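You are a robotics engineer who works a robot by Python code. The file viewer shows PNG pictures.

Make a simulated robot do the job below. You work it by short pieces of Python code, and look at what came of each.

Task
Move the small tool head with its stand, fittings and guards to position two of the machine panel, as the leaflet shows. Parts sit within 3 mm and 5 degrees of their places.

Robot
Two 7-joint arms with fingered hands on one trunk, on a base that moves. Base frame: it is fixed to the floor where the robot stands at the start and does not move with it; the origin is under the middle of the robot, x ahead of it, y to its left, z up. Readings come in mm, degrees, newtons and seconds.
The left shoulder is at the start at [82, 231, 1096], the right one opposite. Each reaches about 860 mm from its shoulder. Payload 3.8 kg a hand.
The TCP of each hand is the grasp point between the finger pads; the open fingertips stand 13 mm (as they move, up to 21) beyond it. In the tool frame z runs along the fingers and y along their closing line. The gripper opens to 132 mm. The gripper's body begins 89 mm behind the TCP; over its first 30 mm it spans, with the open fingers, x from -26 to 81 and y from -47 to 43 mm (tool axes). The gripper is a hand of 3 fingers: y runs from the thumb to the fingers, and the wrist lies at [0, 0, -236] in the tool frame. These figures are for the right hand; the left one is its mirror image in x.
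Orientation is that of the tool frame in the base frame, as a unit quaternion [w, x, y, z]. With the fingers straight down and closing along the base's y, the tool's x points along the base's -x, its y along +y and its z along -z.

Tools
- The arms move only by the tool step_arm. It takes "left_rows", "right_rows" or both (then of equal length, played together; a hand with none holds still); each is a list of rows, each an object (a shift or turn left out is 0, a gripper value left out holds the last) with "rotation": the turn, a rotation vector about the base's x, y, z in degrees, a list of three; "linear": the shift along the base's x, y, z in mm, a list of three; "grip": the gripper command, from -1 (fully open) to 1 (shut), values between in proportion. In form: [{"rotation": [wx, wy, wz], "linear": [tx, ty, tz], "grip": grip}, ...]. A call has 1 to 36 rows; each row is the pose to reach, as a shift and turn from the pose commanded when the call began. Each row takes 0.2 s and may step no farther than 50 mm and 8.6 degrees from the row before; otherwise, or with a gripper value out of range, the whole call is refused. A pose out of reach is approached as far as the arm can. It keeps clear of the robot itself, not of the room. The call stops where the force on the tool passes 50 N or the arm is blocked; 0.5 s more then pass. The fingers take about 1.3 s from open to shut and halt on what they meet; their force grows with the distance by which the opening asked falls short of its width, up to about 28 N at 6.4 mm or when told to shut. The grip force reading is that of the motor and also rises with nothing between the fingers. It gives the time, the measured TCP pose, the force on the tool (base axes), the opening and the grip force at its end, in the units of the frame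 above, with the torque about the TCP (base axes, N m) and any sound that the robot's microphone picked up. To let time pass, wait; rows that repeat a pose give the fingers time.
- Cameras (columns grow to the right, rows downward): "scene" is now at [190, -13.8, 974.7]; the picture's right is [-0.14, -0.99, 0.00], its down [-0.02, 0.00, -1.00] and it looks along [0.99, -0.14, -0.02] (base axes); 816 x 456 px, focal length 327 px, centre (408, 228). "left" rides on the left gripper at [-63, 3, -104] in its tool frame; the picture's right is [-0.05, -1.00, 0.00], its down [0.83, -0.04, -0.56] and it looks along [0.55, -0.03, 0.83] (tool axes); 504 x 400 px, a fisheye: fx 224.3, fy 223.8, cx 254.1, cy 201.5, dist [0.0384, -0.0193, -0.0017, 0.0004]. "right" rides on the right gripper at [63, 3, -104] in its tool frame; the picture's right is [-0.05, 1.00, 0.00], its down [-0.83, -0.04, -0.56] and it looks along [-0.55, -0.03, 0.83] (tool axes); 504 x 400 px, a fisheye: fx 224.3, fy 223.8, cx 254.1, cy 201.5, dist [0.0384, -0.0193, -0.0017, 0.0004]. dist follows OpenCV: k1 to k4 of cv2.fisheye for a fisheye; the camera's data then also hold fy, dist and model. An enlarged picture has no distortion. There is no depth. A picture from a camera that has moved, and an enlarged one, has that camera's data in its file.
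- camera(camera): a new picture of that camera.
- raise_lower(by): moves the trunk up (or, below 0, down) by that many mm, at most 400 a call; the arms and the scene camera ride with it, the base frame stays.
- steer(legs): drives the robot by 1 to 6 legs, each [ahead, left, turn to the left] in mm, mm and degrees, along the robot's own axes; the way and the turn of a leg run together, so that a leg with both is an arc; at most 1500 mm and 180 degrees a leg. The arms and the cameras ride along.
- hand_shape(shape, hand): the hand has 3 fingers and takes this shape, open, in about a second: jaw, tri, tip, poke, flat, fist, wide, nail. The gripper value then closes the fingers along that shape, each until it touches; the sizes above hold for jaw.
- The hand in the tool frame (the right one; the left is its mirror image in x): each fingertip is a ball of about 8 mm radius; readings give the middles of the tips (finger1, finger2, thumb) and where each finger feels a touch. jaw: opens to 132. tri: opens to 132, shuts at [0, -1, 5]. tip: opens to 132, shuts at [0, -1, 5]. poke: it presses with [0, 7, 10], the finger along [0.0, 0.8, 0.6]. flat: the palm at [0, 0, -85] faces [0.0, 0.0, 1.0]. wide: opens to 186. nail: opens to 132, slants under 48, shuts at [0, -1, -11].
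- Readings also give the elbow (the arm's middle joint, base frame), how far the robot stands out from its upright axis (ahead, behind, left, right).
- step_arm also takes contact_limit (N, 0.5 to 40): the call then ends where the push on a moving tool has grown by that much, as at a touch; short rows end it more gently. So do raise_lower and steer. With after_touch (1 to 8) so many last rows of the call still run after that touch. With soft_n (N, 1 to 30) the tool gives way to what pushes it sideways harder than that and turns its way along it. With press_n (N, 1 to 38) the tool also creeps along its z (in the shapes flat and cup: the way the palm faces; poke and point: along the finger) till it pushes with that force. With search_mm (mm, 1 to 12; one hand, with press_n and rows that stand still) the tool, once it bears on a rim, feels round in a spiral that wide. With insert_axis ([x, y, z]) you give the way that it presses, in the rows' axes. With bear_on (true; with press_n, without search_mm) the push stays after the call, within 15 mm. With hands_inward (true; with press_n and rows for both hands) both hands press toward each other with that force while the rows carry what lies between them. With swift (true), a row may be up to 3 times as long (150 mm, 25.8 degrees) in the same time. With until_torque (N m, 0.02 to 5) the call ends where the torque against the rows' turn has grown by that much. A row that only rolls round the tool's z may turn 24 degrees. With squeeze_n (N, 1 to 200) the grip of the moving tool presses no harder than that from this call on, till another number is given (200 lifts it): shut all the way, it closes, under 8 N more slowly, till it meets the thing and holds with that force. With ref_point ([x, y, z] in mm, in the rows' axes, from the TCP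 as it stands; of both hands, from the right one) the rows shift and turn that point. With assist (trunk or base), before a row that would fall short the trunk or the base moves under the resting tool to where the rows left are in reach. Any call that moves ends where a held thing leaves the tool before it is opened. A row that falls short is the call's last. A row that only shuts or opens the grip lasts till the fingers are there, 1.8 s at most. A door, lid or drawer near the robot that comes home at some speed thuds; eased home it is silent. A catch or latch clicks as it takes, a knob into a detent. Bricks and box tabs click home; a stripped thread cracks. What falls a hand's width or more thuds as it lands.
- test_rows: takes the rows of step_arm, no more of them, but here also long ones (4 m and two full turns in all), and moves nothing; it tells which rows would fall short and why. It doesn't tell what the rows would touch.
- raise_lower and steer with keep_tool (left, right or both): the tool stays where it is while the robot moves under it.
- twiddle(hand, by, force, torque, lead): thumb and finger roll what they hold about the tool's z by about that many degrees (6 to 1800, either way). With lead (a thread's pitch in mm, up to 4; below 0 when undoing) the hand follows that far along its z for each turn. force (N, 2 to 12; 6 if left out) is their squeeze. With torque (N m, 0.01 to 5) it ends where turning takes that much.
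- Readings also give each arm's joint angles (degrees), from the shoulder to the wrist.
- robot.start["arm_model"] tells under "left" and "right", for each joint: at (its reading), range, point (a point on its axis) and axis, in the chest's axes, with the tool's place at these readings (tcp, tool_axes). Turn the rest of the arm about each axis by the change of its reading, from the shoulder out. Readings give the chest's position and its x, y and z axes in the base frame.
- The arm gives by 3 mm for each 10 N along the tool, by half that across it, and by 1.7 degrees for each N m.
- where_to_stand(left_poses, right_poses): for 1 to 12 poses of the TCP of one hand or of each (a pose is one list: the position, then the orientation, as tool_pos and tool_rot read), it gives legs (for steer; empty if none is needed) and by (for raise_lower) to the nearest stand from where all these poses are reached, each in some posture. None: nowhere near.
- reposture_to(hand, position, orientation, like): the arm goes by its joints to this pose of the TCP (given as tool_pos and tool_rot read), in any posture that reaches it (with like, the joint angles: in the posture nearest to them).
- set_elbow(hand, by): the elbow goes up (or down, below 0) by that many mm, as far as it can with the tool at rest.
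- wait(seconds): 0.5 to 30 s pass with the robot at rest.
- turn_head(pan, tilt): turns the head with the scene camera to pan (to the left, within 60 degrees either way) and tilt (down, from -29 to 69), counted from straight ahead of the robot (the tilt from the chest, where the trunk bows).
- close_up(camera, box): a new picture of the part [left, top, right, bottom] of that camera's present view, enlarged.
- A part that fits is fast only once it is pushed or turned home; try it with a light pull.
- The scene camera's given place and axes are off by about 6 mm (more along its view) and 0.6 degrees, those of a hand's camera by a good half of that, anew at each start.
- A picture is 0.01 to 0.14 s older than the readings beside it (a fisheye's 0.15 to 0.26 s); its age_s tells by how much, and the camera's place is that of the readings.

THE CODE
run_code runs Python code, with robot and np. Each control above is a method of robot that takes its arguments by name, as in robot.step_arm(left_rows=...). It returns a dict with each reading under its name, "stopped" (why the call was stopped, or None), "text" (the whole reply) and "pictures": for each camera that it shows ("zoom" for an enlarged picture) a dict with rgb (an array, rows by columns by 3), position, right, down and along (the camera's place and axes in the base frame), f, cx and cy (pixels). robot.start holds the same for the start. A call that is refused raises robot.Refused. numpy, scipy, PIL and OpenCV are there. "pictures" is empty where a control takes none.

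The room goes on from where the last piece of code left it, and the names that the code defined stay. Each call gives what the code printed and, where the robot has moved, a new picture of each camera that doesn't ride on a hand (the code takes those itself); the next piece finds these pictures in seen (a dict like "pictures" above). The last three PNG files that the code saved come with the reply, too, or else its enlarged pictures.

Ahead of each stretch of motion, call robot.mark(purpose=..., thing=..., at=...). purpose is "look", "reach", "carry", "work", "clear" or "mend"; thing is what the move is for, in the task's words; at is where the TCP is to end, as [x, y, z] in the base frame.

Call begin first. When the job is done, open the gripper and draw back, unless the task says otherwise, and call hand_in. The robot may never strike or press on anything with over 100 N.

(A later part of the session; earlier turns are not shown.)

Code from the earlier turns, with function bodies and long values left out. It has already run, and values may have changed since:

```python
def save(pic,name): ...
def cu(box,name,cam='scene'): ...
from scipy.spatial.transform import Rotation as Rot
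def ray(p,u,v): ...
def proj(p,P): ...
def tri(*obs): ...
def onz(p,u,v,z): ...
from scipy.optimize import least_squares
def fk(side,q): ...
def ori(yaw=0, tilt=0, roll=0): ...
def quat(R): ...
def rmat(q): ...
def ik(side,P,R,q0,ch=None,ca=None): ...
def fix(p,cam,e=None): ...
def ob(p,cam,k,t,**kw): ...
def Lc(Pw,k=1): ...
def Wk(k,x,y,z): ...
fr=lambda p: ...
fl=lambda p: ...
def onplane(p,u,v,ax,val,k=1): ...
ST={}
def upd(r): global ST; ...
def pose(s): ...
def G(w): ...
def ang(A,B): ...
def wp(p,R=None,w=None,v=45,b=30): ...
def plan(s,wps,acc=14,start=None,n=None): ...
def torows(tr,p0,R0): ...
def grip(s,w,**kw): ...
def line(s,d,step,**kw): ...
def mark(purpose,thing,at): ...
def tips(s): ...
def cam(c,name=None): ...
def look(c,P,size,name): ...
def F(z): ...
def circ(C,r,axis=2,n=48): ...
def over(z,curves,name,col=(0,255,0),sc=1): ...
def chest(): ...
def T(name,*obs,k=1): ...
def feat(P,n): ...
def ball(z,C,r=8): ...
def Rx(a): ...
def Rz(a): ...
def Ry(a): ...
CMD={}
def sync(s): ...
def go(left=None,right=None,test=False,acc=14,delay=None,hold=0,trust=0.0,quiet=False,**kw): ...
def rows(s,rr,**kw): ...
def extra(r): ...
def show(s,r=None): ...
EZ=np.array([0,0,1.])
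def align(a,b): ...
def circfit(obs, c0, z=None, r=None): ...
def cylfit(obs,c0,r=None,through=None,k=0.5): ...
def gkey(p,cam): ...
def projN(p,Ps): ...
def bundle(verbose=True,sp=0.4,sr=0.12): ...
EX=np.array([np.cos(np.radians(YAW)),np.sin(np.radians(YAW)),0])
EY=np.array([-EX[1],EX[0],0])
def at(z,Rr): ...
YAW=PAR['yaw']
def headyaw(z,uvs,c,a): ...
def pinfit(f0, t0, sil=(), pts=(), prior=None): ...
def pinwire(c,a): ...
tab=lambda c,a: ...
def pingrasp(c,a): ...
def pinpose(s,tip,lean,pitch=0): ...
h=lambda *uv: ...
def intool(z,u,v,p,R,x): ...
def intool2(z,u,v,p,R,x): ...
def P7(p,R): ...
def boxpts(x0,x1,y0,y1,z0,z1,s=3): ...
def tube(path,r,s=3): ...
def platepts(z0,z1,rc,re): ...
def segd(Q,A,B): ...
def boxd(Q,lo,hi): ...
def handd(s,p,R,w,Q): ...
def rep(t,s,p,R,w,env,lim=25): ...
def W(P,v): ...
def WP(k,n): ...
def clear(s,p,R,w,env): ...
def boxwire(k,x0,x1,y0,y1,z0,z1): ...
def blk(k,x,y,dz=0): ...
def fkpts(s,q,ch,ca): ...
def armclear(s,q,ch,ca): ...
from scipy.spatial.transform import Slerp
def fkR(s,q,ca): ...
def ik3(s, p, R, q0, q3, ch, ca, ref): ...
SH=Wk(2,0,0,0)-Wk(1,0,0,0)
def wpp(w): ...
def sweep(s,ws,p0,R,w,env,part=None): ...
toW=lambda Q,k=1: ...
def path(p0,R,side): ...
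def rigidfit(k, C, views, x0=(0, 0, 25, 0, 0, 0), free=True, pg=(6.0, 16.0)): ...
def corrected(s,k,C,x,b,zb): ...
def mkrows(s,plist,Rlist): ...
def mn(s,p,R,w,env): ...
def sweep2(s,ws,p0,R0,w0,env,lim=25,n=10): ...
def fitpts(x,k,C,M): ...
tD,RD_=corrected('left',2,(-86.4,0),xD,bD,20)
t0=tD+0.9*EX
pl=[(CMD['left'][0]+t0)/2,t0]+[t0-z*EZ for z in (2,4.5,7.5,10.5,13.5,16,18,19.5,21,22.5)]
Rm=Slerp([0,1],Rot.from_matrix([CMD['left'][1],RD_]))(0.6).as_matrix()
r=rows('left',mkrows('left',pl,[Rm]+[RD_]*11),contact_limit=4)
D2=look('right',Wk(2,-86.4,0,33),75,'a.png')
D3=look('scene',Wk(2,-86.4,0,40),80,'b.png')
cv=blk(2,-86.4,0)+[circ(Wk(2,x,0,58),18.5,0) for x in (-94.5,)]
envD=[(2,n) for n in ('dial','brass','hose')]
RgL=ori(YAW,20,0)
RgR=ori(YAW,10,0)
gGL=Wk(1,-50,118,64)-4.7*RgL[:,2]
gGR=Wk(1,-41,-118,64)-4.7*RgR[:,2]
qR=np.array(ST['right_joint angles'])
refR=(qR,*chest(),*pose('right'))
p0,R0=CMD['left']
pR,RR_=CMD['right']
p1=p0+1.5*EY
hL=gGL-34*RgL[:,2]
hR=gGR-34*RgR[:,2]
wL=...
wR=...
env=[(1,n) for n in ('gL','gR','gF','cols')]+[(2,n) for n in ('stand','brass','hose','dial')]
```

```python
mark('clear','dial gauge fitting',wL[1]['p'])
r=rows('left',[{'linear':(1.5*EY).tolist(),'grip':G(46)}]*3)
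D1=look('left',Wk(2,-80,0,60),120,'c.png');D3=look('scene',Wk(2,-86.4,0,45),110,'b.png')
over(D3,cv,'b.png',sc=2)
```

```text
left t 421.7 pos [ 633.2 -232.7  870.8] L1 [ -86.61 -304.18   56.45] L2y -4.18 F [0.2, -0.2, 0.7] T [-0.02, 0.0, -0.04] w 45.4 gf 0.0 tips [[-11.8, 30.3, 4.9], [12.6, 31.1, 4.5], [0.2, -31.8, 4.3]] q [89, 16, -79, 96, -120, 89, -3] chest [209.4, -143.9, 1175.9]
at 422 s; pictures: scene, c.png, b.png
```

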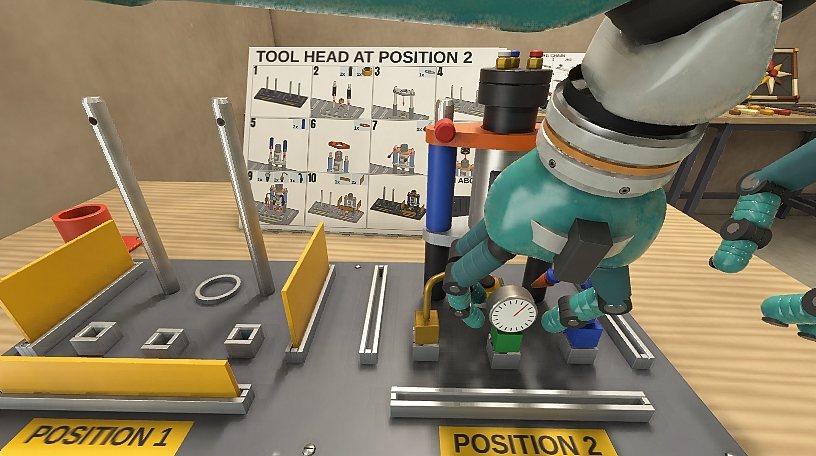

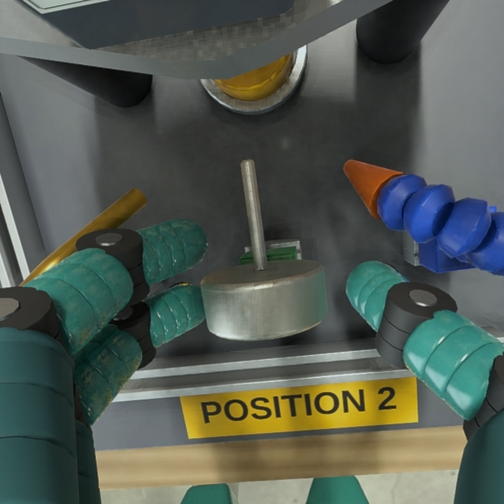

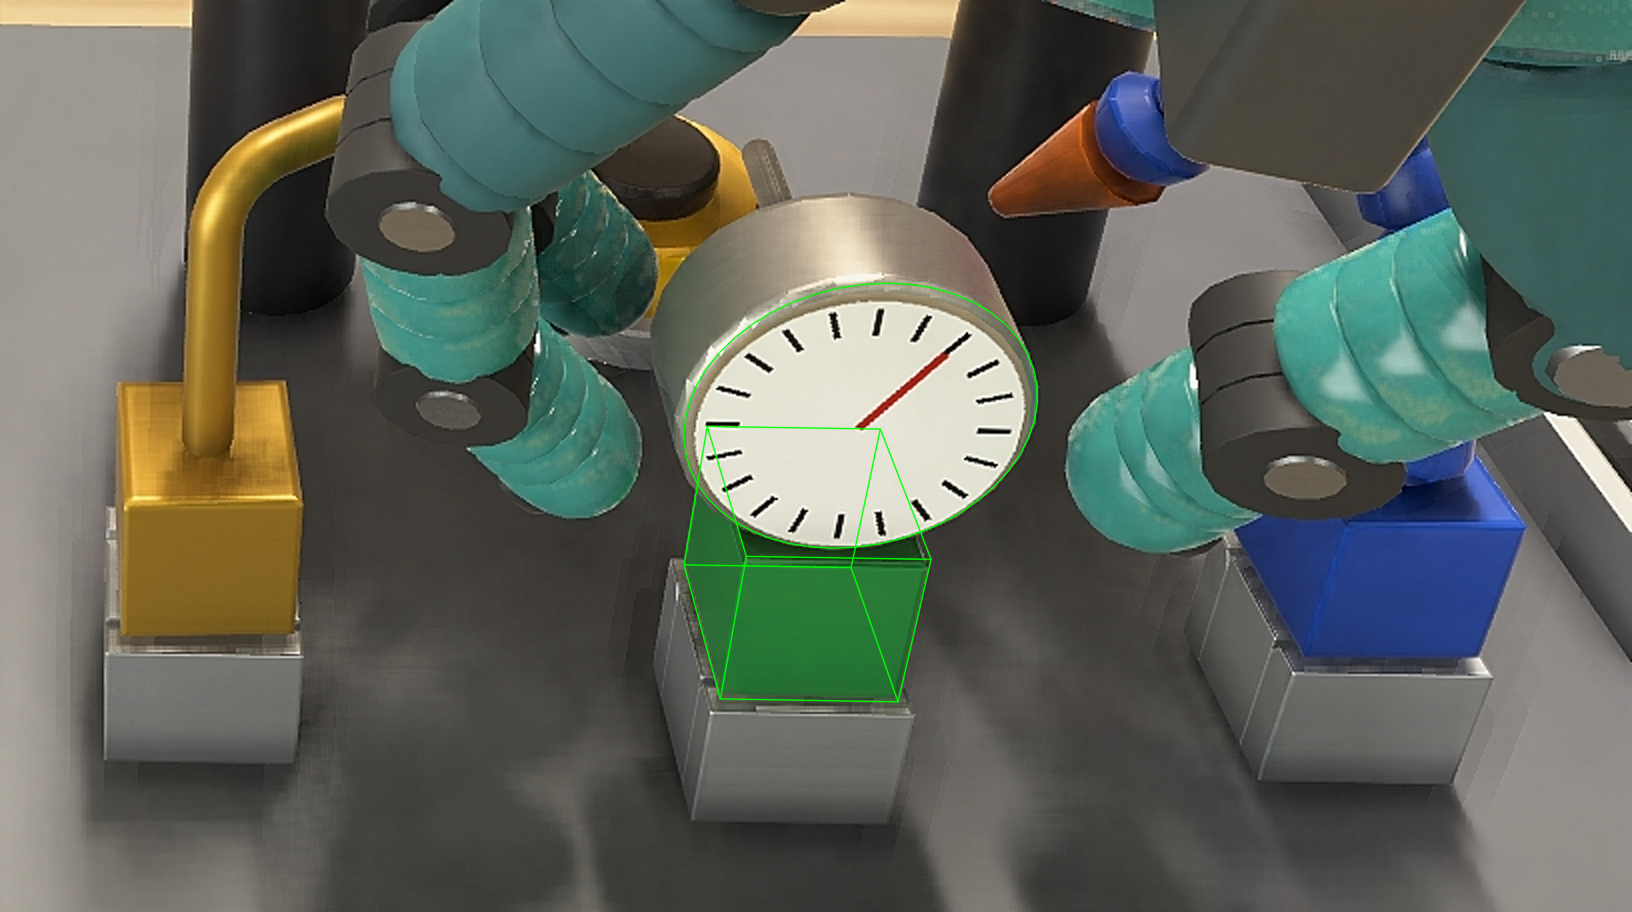

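```python
wL[0]=wp(p1+22*EZ-2*EX+1.5*EY,R0,46,v=12,b=8)
mark('reach','side guards',gGL)
r=go(left=wL,right=wR,delay={'right':5},hold=1)
print(armclear('right',ST['right_joint angles'],*chest()))
D1=look('left',Wk(1,-45,118,70),150,'a.png');D2=look('right',Wk(1,-45,-118,70),150,'b.png');D3=look('scene',Wk(1,-45,0,60),330,'c.png')
cv=boxwire(1,-89,31,116,120,13,75)+boxwire(1,-89,31,-120,-116,13,75)
over(D1,cv,'a.png',sc=2);over(D2,cv,'b.png',sc=2);over(D3,cv,'c.png',sc=2)
```

```text
left t 426.6 pos [662.6 187.6 912. ] L1 [-64.12 116.55  97.65] L2y 416.55 F [-0.5, 0.6, -0.1] T [0.03, 0.0, 0.0] w 19.0 gf 0.0 tips [[-11.9, 17.3, 4.8], [11.5, 17.2, 4.6], [-0.9, -19.0, 4.0]] q [66, 89, -66, 122, -108, 64, -35] chest [209.3, -143.9, 1176.0]
   err [-0.9  -1.44 -2.71] [0.27 0.3  0.06] rows 23
right t 426.6 pos [674.1 -47.8 917. ] L1 [ -48.75 -118.63  102.65] L2y 181.37 F [-0.6, 0.1, -0.4] T [0.03, -0.01, 0.01] w 20.2 gf 0.1 tips [[12.4, 17.7, 5.2], [-12.1, 17.1, 5.7], [0.2, -17.5, 3.6]] q [89, 15, -66, 82, 68, -94, -7] chest [209.3, -143.9, 1176.0]
   err [-1.04 -0.61  0.54] [-0.17  0.02  0.24] rows 23
(array([ 569., -339., 1130.]), {'stand': (126, [-28.0, 3.0, 243.0]), 'cols': (164, [-6.0, 240.0, 207.0])})
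at 427 s; pictures: scene, a.png, b.png, c.png
```

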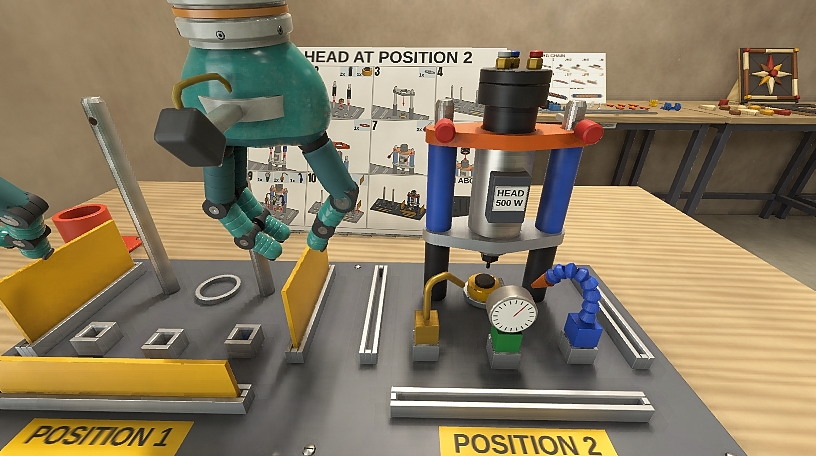

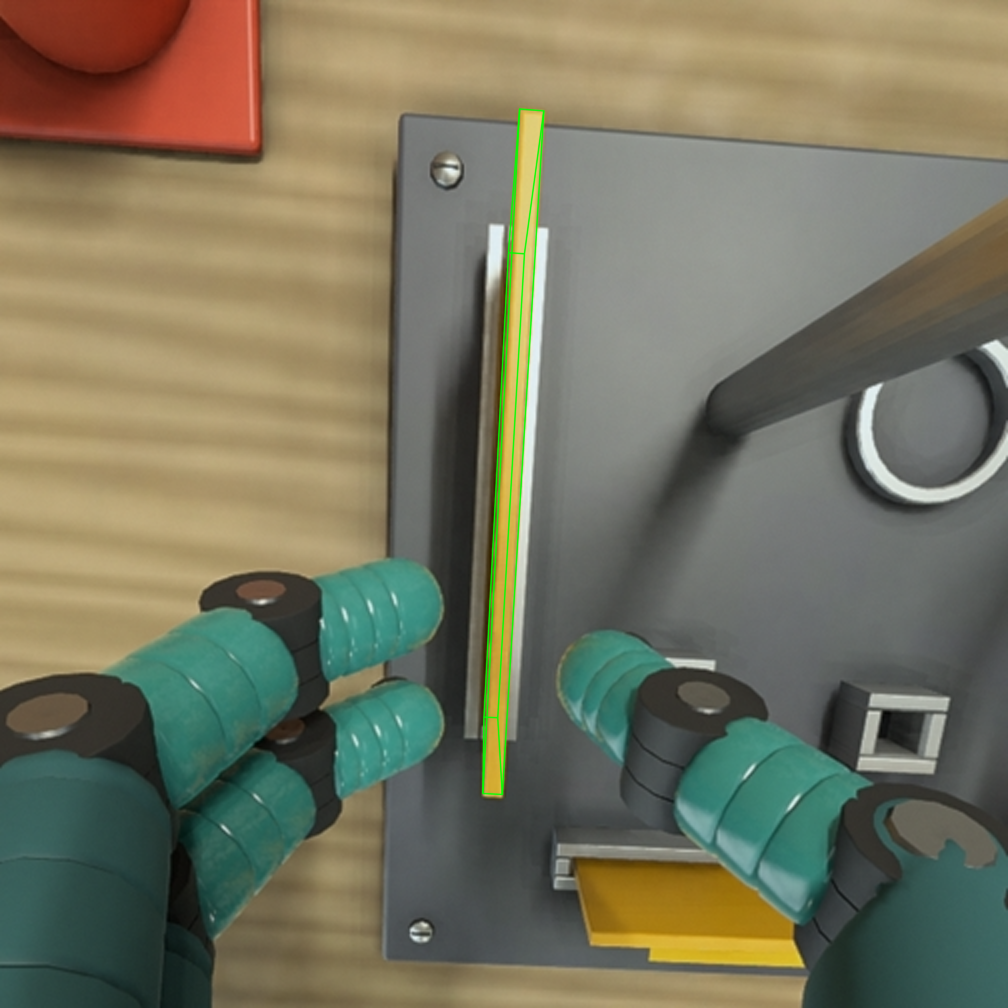

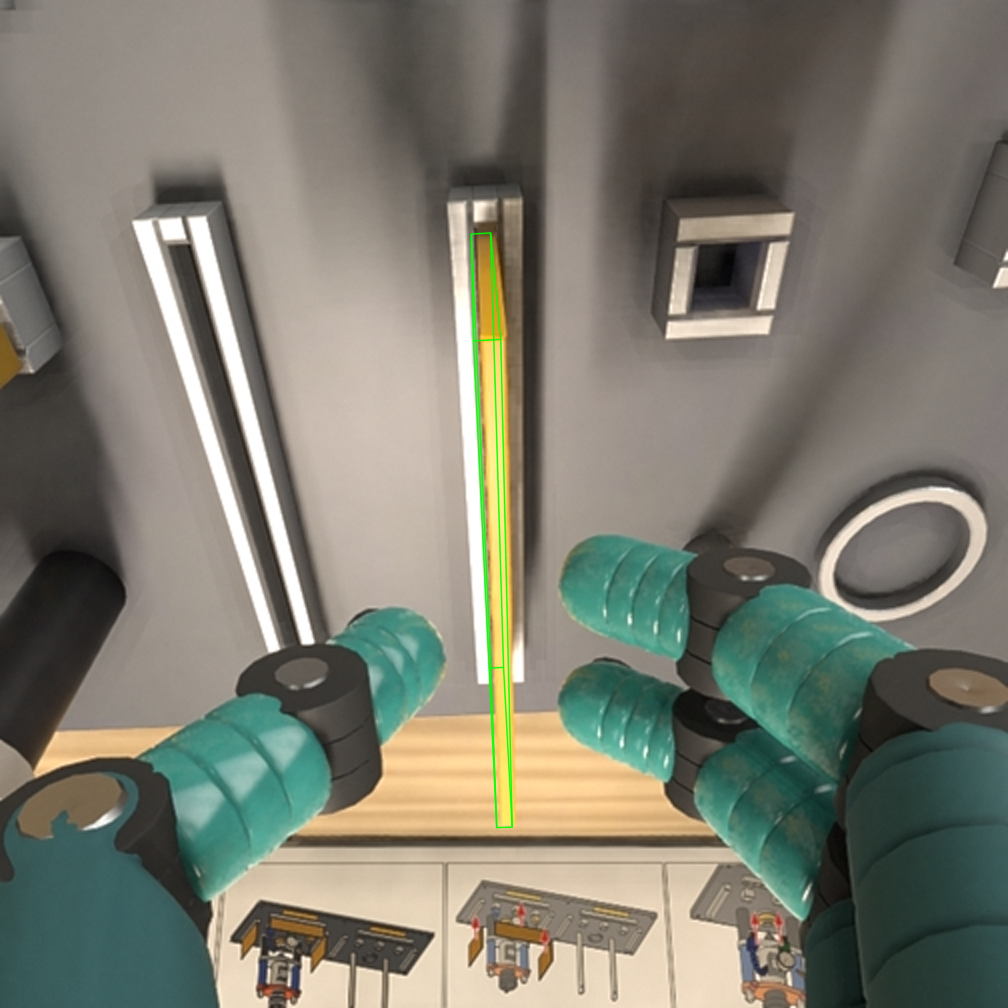

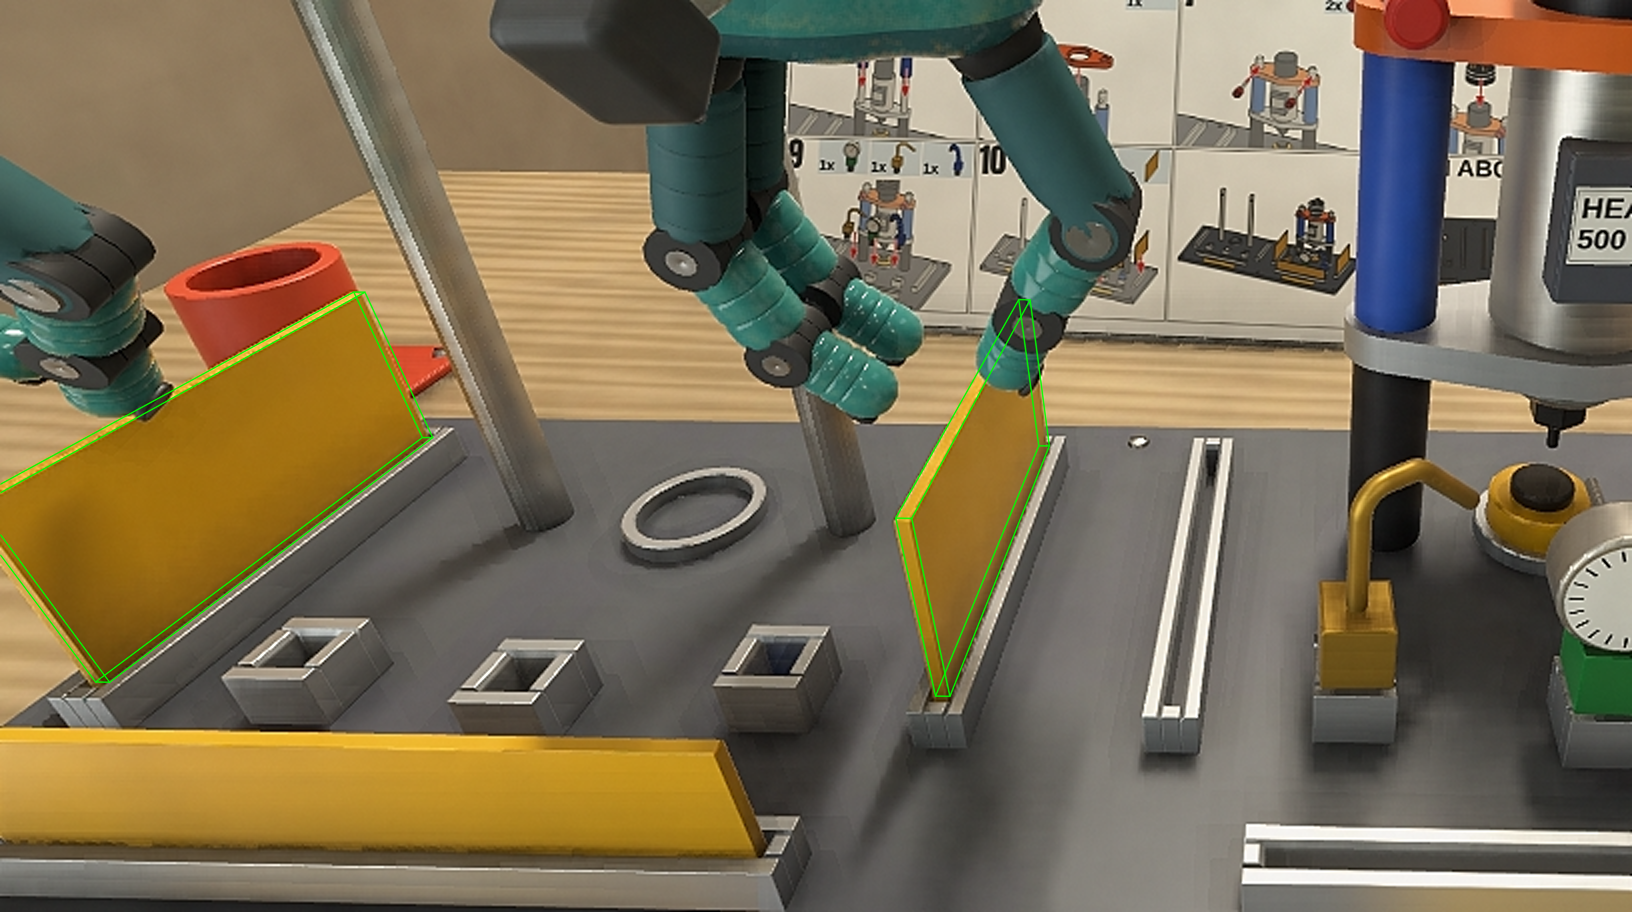

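```python
gGL=Wk(1,-50,117.4,64.5)-4.7*RgL[:,2];gGR=Wk(1,-41,-118.4,64.5)-4.7*RgR[:,2]
r=go(left=[wp(gGL,RgL,18,v=9)],right=[wp(gGR,RgR,18,v=9)],hold=1)
D1=look('left',Wk(1,-45,118,65),100,'a.png');D2=look('right',Wk(1,-45,-118,65),100,'b.png')
print(armclear('right',ST['right_joint angles'],*chest()))
```

```text
left t 428.2 pos [676.  190.7 881.7] L1 [-50.77 119.87  67.35] L2y 419.87 F [-0.1, -0.8, -0.2] T [-0.03, 0.02, -0.02] w 17.2 gf 0.1 tips [[-11.4, 16.9, 5.0], [11.5, 17.2, 4.6], [-0.1, -17.8, 3.9]] q [65, 85, -69, 118, -112, 61, -35] chest [208.4, -143.7, 1176.1]
   err [ 0.88  2.46 -1.56] [0.27 0.3  0.06] rows 6
right t 428.2 pos [680.1 -48.  883.6] L1 [ -42.75 -118.73   69.25] L2y 181.27 F [-0.3, -1.0, -0.6] T [0.0, 0.03, -0.02] w 19.0 gf 0.0 tips [[12.4, 15.9, 5.1], [-11.4, 16.2, 4.6], [0.2, -17.5, 3.6]] q [87, 14, -69, 79, 66, -91, -9] chest [208.4, -143.7, 1176.1]
   err [-0.94 -0.32  0.12] [-0.17 -0.1   0.24] rows 6
(array([ 564., -336., 1113.]), {'stand': (112, [-27.0, 6.0, 243.0]), 'cols': (136, [-6.0, 240.0, 207.0])})
at 428 s; pictures: scene, a.png, b.png
```

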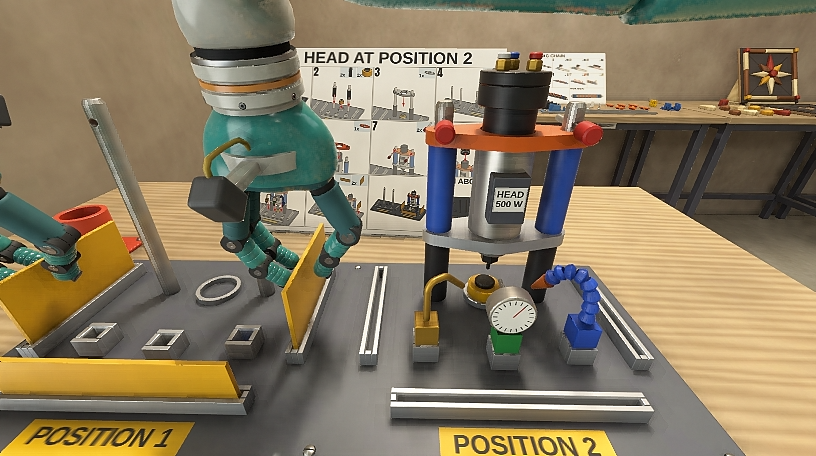

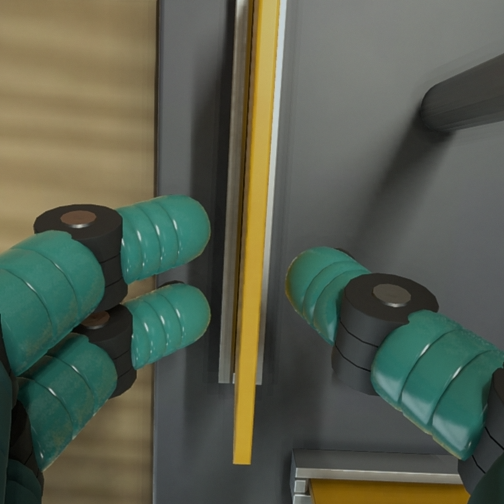

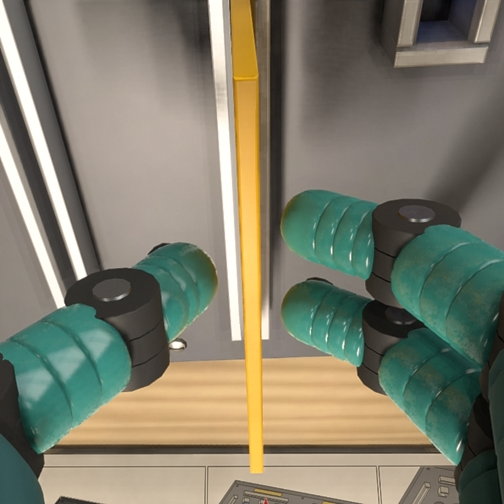

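```python
dL=-0.8*EY
r=robot.step_arm(left_rows=[{'linear':dL.tolist(),'grip':1}]*6,right_rows=[{'grip':1}]*6,squeeze_n=20);upd(r)
CMD['left']=(CMD['left'][0]+dL,CMD['left'][1])
print([l for l in r['text'].split('\n') if 'lean' in l or 'sound' in l or 'touch' in l]);show('left');show('right')
GR={s:pose(s) for s in ('left','right')}
def plan(pts,vs,bs,acc=14):
    # polyline with rounded corners; vs[i] is the speed (mm a row) on the way to pts[i+1]
    P=[pts[0]];V=[vs[0]]
    for i in range(1,len(pts)):
        A,B=pts[i-1],pts[i]
        if i<len(pts)-1:
            C=pts[i+1];b=min(bs[i-1],np.linalg.norm(B-A)/2,np.linalg.norm(C-B)/2);a=B+(A-B)/np.linalg.norm(A-B)*b;c=B+(C-B)/np.linalg.norm(C-B)*b
            for f in np.linspace(0,1,40)[1:]: P.append(P[-1]*0+S0+(a-S0)*f if i>1 else A+(a-A)*f);V.append(vs[i-1])
            for f in np.linspace(0,1,20)[1:]: P.append((1-f)**2*a+2*f*(1-f)*B+f*f*c);V.append(vs[i-1]*(1-f)+vs[i]*f)
            S0=c
        else:
            S=P[-1]
            for f in np.linspace(0,1,40)[1:]: P.append(S+(B-S)*f);V.append(vs[i-1])
    P=np.array(P);V=np.array(V,float);ds=np.linalg.norm(np.diff(P,axis=0),axis=1);V[0]=2;V[-1]=2
    for i in range(1,len(V)): V[i]=min(V[i],np.sqrt(V[i-1]**2+2*acc*ds[i-1]))
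    for i in range(len(V)-2,-1,-1): V[i]=min(V[i],np.sqrt(V[i+1]**2+2*acc*ds[i]))
    t=np.r_[0,np.cumsum(ds/((V[1:]+V[:-1])/2))];n=int(np.ceil(t[-1]));tt=np.linspace(0,t[-1],n+1)[1:]
    return np.array([np.interp(tt,t,P[:,j]) for j in range(3)]).T
A=lambda *v:np.array(v,float)
off=plan([A(0,0,0),A(0,0,20),A(-86,-10,108),A(-86,-296,108),A(-4,-300,40),A(0,-300,20)],[9,38,46,36,8],[8,30,30,10])
def scl(o):
    z=o[2] if o[2]<20 else 20+(o[2]-20)*0.55
    return A(o[0]*0.62,o[1],z)
offL=np.array([scl(o) for o in off]);M=np.array([EX,EY,EZ])
Lr=[{'linear':(o@M).tolist()} for o in offL];Rr=[{'linear':(o@M).tolist()} for o in off]
print(len(off));print(robot.test_rows(left_rows=Lr,right_rows=Rr)['text'][:500])
env=[(1,'gF'),(1,'cols')]+[(2,n) for n in ('stand','brass','hose','dial')]
for s,O,n in (('left',offL,'gL'),('right',off,'gR')):
    sweep(s,[{'p':CMD[s][0]+o@M} for o in O],CMD[s][0],CMD[s][1],4,env,WP(1,n))
```

```text
['left_touch: [[-11.7, 1.8, 4.0], [10.8, 2.1, 4.5], [0.0, -2.6, 3.5]]', 'right_touch: [[12.0, 1.3, 4.5], [-11.6, 1.5, 4.8], [-0.2, -3.1, 2.0]]']
left t 430.5 pos [675.6 187.9 880.9] L1 [-51.12 117.06  66.55] L2y 417.06 F [0.2, 0.0, 0.0] T [0.03, 0.02, -0.03] w 1.1 gf 19.3 tips [[-12.3, 6.9, 5.0], [11.7, 7.4, 5.3], [-0.6, -8.1, 2.7]] q [65, 85, -69, 118, -112, 61, -35] chest [208.4, -143.6, 1176.1]
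right t 430.5 pos [680.1 -47.8 883.6] L1 [ -42.75 -118.53   69.25] L2y 181.47 F [0.1, 0.0, -0.4] T [0.03, 0.01, 0.01] w 1.9 gf 20.2 tips [[11.5, 7.5, 5.0], [-11.8, 6.9, 5.2], [0.4, -8.8, 3.2]] q [87, 14, -69, 79, 66, -91, -9] chest [208.4, -143.6, 1176.1]
17
every row is in reach
left fingertips at the last pose, as now bent (base frame): [[685.0, -105.0, 901.0], [662.0, -105.0, 893.0], [672.0, -120.0, 899.0]]
right fingertips at the last pose, as now bent (base frame): [[666.0, -341.0, 895.0], [689.0, -341.0, 900.0], [677.0, -357.0, 900.0]]
left {'stand2': (18.3, 'body', [-52.0, 117.0, 91.0]), 'part-gF1': (np.float64(16.7), [-98.0, 398.0, 131.0]), 'part-cols1': (np.float64(14.3), [-105.0, 356.0, 137.0])}
right {'cols1': (19.0, 'f-k2', [-42.0, 182.0, 69.0]), 'stand2': (9.6, 'f-k2', [-45.0, -118.0, 105.0]), 'hose2': (20.5, 'f+k1', [-42.0, -118.0, 89.0]), 'part-stand2': (np.float64(12.8), [-128.0, 13.0, 177.0]), 'part-hose2': (np.float64(20.6), [-128.0, -45.0, 177.0])}
at 431 s; pictures: scene
```

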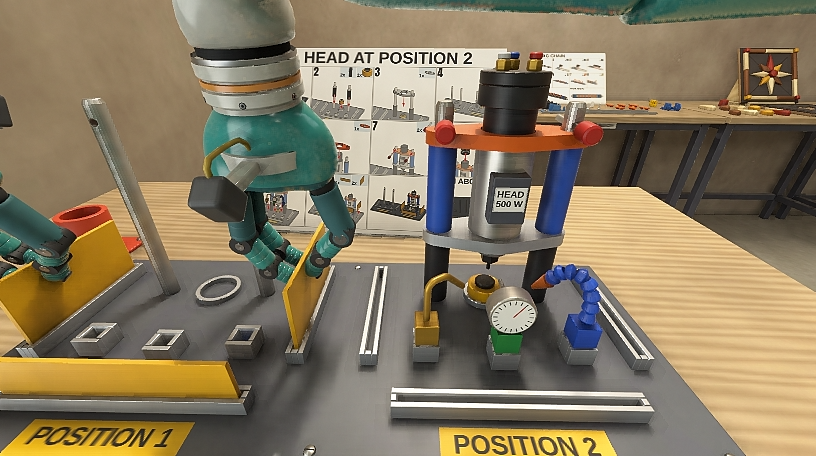

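```python
off=plan([A(0,0,0),A(0,0,20),A(-90,-10,108),A(-90,-298,108),A(-4,-301,42),A(0,-300,21)],[9,36,45,34,7],[8,30,30,10])
offL=np.array([scl(o) for o in off])
Lr=[{'linear':(o@M).tolist()} for o in offL];Rr=[{'linear':(o@M).tolist()} for o in off]
Lr.append(Lr[-1]);Rr.append(Rr[-1])
tx=robot.test_rows(left_rows=Lr,right_rows=Rr)['text'];print(tx[:60])
assert tx.startswith('every row')
mark('carry','side guards',CMD['left'][0]+SH)
r=robot.step_arm(left_rows=Lr,right_rows=Rr);upd(r)
CMD['left']=(CMD['left'][0]+offL[-1]@M,CMD['left'][1]);CMD['right']=(CMD['right'][0]+off[-1]@M,CMD['right'][1])
print(r['stopped'],[l for l in r['text'].split('\n') if 'lean' in l or 'sound' in l or 'touch' in l]);show('left');show('right')
for s in ('left','right'): print(pose(s)[0]-CMD[s][0])
D1=look('left',Wk(2,-30,118,45),170,'a.png');D2=look('right',Wk(2,-45,-118,45),150,'b.png')
```

```text
every row is in reach
left fingertips at the last pose, as n
None ['left_touch: [[-12.4, 0.9, 3.8], [10.5, 2.6, 5.2], [0.2, -1.2, 3.7]]', 'right_touch: [[12.2, 2.4, 4.3], [-11.3, 1.3, 3.9], [0.0, -2.6, 2.8]]']
left t 434.6 pos [ 670.8 -112.   902. ] L1 [ -51.   -182.88   87.65] L2y 117.13 F [-1.0, 0.0, -1.1] T [-0.03, 0.04, -0.02] w 1.2 gf 20.2 tips [[-12.3, 6.9, 5.0], [11.7, 7.4, 5.3], [-0.6, -8.1, 2.7]] q [84, 38, -74, 111, -119, 88, -1] chest [208.8, -143.7, 1175.7]
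right t 434.6 pos [ 675.1 -349.4  904.7] L1 [ -42.8  -420.17   90.35] L2y -120.17 F [-0.9, -0.2, -0.6] T [0.01, -0.01, -0.03] w 1.9 gf 19.7 tips [[11.5, 7.5, 5.0], [-11.8, 6.7, 4.5], [0.2, -8.2, 2.9]] q [72, 63, -62, 114, 74, -85, -23] chest [208.8, -143.7, 1175.7]
[ 0.43  0.52 -1.81]
[-1.21 -1.75  0.22]
at 435 s; pictures: scene, a.png, b.png
```

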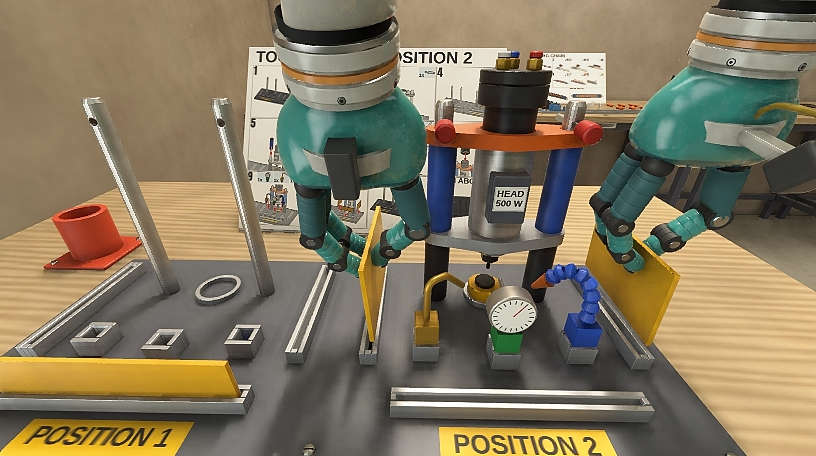

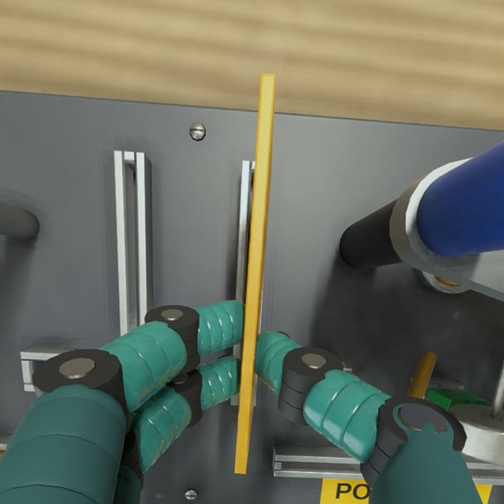

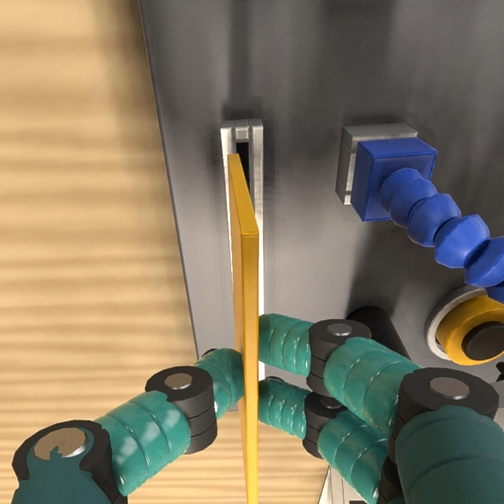

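```python
D4=look('scene',Wk(2,-55,118,45),150,'a.png');D5=look('scene',Wk(2,-45,-118,48),150,'b.png')
def gwire(k,sy,dz=0): return boxwire(k,-89,31,sy*118-2,sy*118+2,3+dz,75+dz)
def rwire(k,sy): return boxwire(k,-95,36.7,sy*118.1-7.6,sy*118.1+7.6,0,13.7)
over(D4,gwire(2,1,21)+rwire(2,1),'a.png',sc=2);over(D5,gwire(2,-1,21)+rwire(2,-1),'b.png',sc=2)
over(D2,gwire(2,-1,21)+rwire(2,-1),'c.png',sc=2)
```

```text
at 435 s; pictures: a.png, b.png, c.png
```

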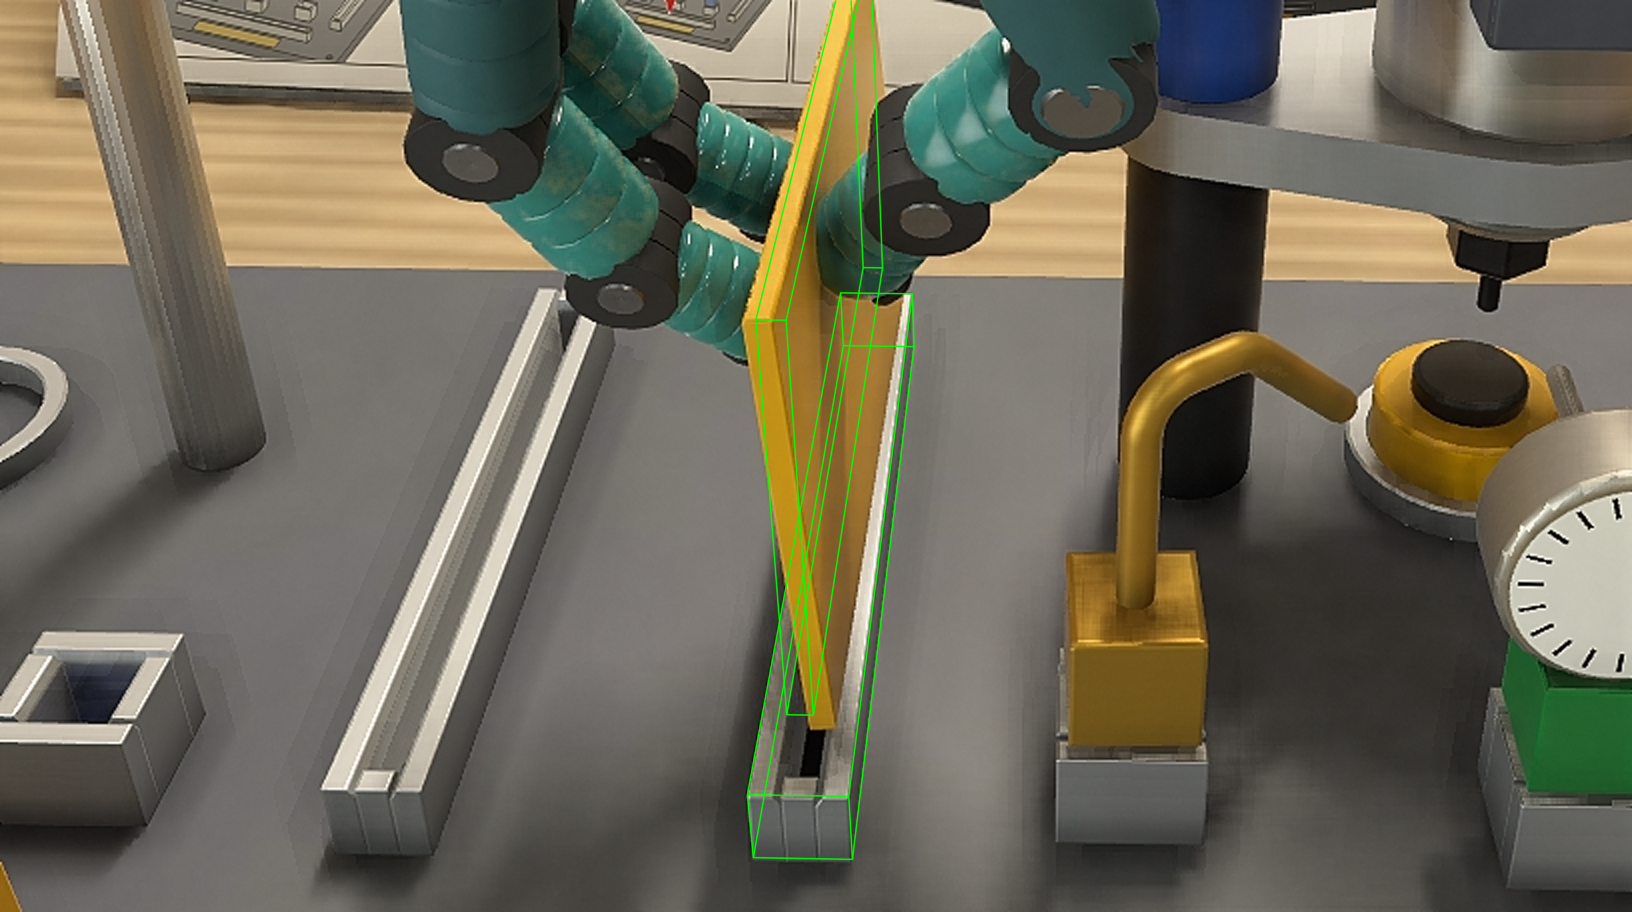

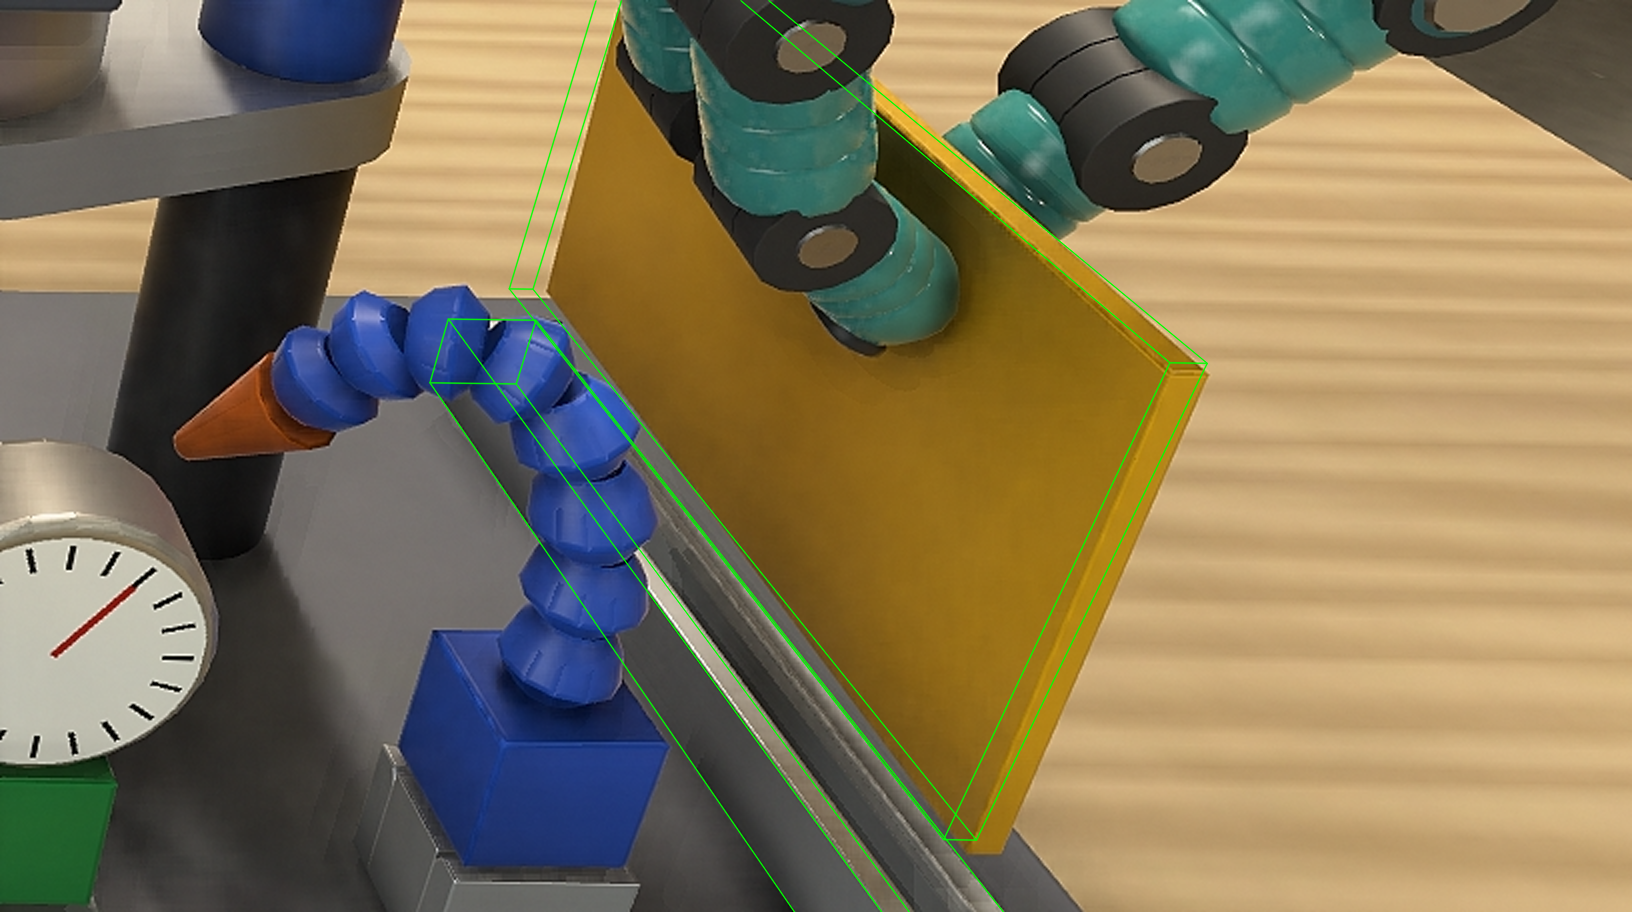

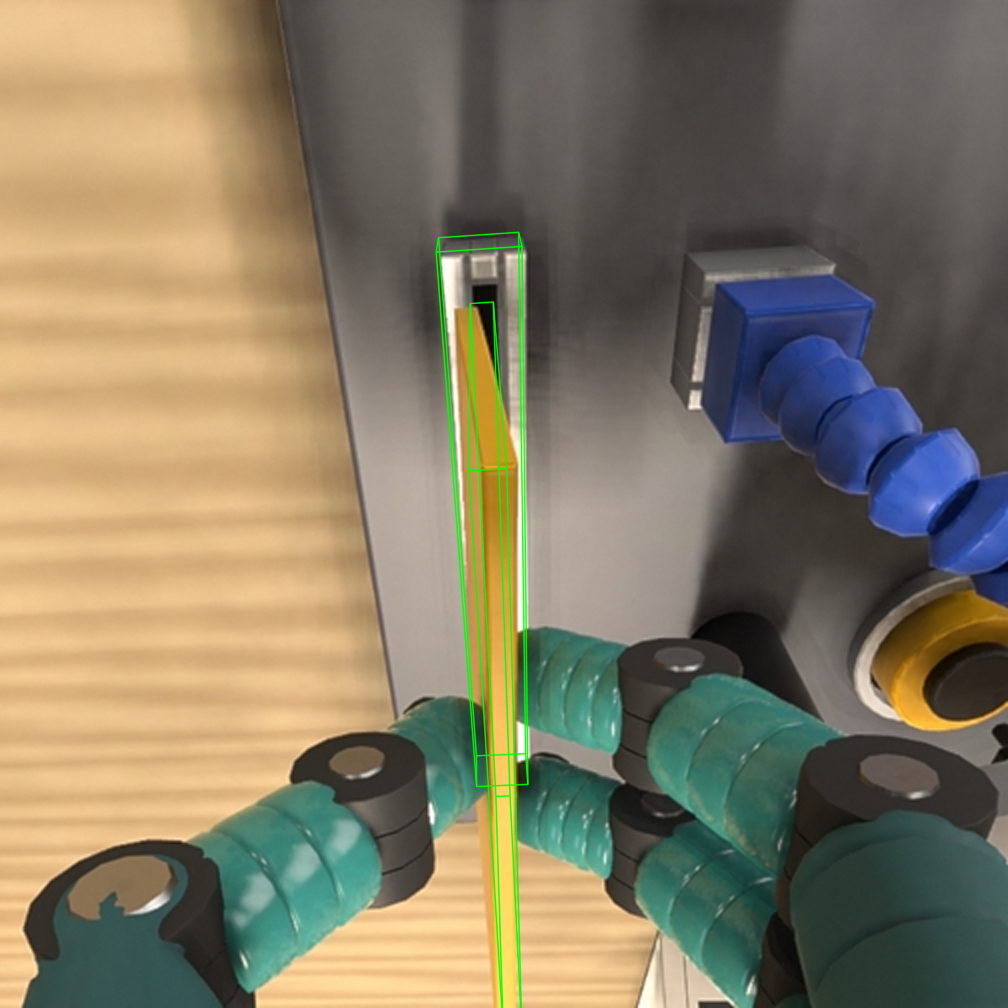

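```python
def platefit(k,C,views,zb=None,dz=21):
    # model points rel. to C (panel x,y); z 'b' is the bottom edge
    shifts=[]
    for z,sk,pt in views:
        e=np.array([np.array(uv)-proj(F(z),Wk(k,*m)) for m,uv in sk]) if sk else np.zeros((1,2));shifts.append(e.mean(0));print(' shift',np.round(e.mean(0),1),'sd',np.round(e.std(0),1))
    def pos(m,x):
        v=np.array([m[0],m[1],x[6] if m[2]=='b' else m[2]],float);return Rot.from_rotvec(np.radians(x[3:6])).as_matrix()@v+x[:3]
    def f(x):
        res=[]
        for (z,sk,pt),sh in zip(views,shifts):
            Fz=F(z)
            for m,uv in pt:
                v=pos(m,x);P=Wk(k,C[0]+v[0],C[1]+v[1],v[2]);res+=list((proj(Fz,P)+sh-uv)*np.linalg.norm(P-Fz['position'])/Fz['f'])
        return res+[(x[6]-(1 if zb is None else zb))*(0.05 if zb is None else 10)]+list(0.03*x[3:6])
    s=least_squares(f,np.r_[0,0,dz,0,0,0,1.]);x=s.x
    print('origin',x[:3],'rot',x[3:6],'zb %.1f'%x[6],'rms %.2f'%np.sqrt(np.mean(s.fun**2)));return x,x[:3]
H=lambda u,v:(u/2,v/2)
vL=[(D4,[((-95,125.7,13.7),H(750,796)),((-95,110.5,13.7),H(852,797))],[((-60,2,75),H(744,321)),((-60,-2,75),H(778,320)),((-60,2,'b'),H(809,728)),((-60,-2,'b'),H(835,728))]),
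    (D1,[((36.7,189.5,13.7),(114,151)),((36.7,174.3,13.7),(146,153)),((36.7,125.7,13.7),(242,161))],[((60,2,75),(260,74)),((60,-2,75),(275,74)),((-60,2,75),(235,472)),((-60,-2,75),(247,473))])]
vR=[(D5,[((-90.6,-56.7,18),H(456,882)),((-90.6,-79.5,18),H(639,884))],[((-60,2,75),H(1171,374)),((-60,-2,75),H(1208,375)),((-60,2,'b'),H(968,853)),((-60,-2,'b'),H(1001,853)),((60,2,'b'),H(547,292))]),
    (D2,[((-95,-125.7,13.7),H(441,253)),((-95,-110.5,13.7),H(526,249))],[((-60,-2,75),H(482,468)),((-60,2,75),H(516,465)),((-60,-2,'b'),H(455,310)),((-60,2,'b'),H(478,308))])]
xL,bL=platefit(2,(-29.1,118.1),vL);xR,bR=platefit(2,(-29.1,-118.1),vR)
```

```text
shift [1.5 0.5] sd [0.2 0.2]
 shift [-0.2  2.6] sd [0.5 0.4]
origin [-1.44 -3.75 21.  ] rot [-3.65  0.65 -0.52] zb 1.5 rms 0.12
 shift [0.9 2.5] sd [0.5 0.3]
 shift [2.2 0.9] sd [0.2 0.4]
origin [ 0.75 -4.97 21.91] rot [-3.25 -0.99 -1.29] zb 1.3 rms 0.20
at 435 s; pictures: none, as the robot has not moved
```

```python
tL_,RL2=corrected('left',2,(-29.1,118.1),xL,bL,15.5);tR_,RR2=corrected('right',2,(-29.1,-118.1),xR,bR,15.5)
envS=[(2,n) for n in ('stand','brass','hose')]+[(1,'cols')]
for dz in (0,-15.5):
    rep('L','left',tL_+dz*EZ,RL2,16,envS);rep('R','right',tR_+dz*EZ,RR2,16,envS)
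def smooth(s,p1,R1,n):
    p,R=CMD[s];sl=Slerp([0,1],Rot.from_matrix([R,R1]));fs=[(1-np.cos(np.pi*i/n))/2 for i in range(1,n+1)]+[1]
    return mkrows(s,[p+(p1-p)*f for f in fs],[sl(f).as_matrix() for f in fs])
# keep half of the standing error in the command
tL_c=tL_-0.5*(pose('left')[0]-CMD['left'][0]);tR_c=tR_-0.5*(pose('right')[0]-CMD['right'][0])
r=robot.step_arm(left_rows=smooth('left',tL_c,RL2,3),right_rows=smooth('right',tR_c,RR2,3));upd(r)
CMD['left']=(tL_c,RL2);CMD['right']=(tR_c,RR2)
print(r['stopped'],[l for l in r['text'].split('\n') if 'lean' in l or 'sound' in l or 'touch' in l])
print(pose('left')[0]-tL_,pose('right')[0]-tR_)
D4=look('scene',Wk(2,-55,118,35),130,'a.png');D5=look('scene',Wk(2,-45,-118,35),130,'b.png');D2=look('right',Wk(2,-60,-118,35),110,'c.png');D1=look('left',Wk(2,-30,118,45),170,'d.png')
def gwire(k,sy,dz=0): return boxwire(k,-89.1,30.9,sy*118.1-2,sy*118.1+2,1.4+dz,75+dz)
over(D4,gwire(2,1,15.5)+rwire(2,1),'a.png',sc=2);over(D5,gwire(2,-1,15.5)+rwire(2,-1),'b.png',sc=2);over(D2,gwire(2,-1,15.5)+rwire(2,-1),'c.png',sc=2)
```

```text
L {'stand2': (19.0, 'body'), 'brass2': (23.1, 'thk2')}
R {'stand2': (15.1, 'f-k2'), 'hose2': (17.1, 'f+k1')}
L {'stand2': (18.9, 'cam'), 'brass2': (8.6, 'thk2')}
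R {'stand2': (13.0, 'f-k1'), 'hose2': (11.3, 'f+k1')}
None ['left_touch: [[-11.5, 1.3, 4.6], [11.5, 1.9, 4.8], [-0.1, -2.1, 4.5]]', 'right_touch: [[11.7, 2.6, 3.9], [-11.0, 1.8, 4.3], [0.1, -2.8, 2.4]]']
[ 0.54  0.8  -0.09] [ 0.98  0.94 -1.17]
at 436 s; pictures: scene, a.png, b.png, c.png
```

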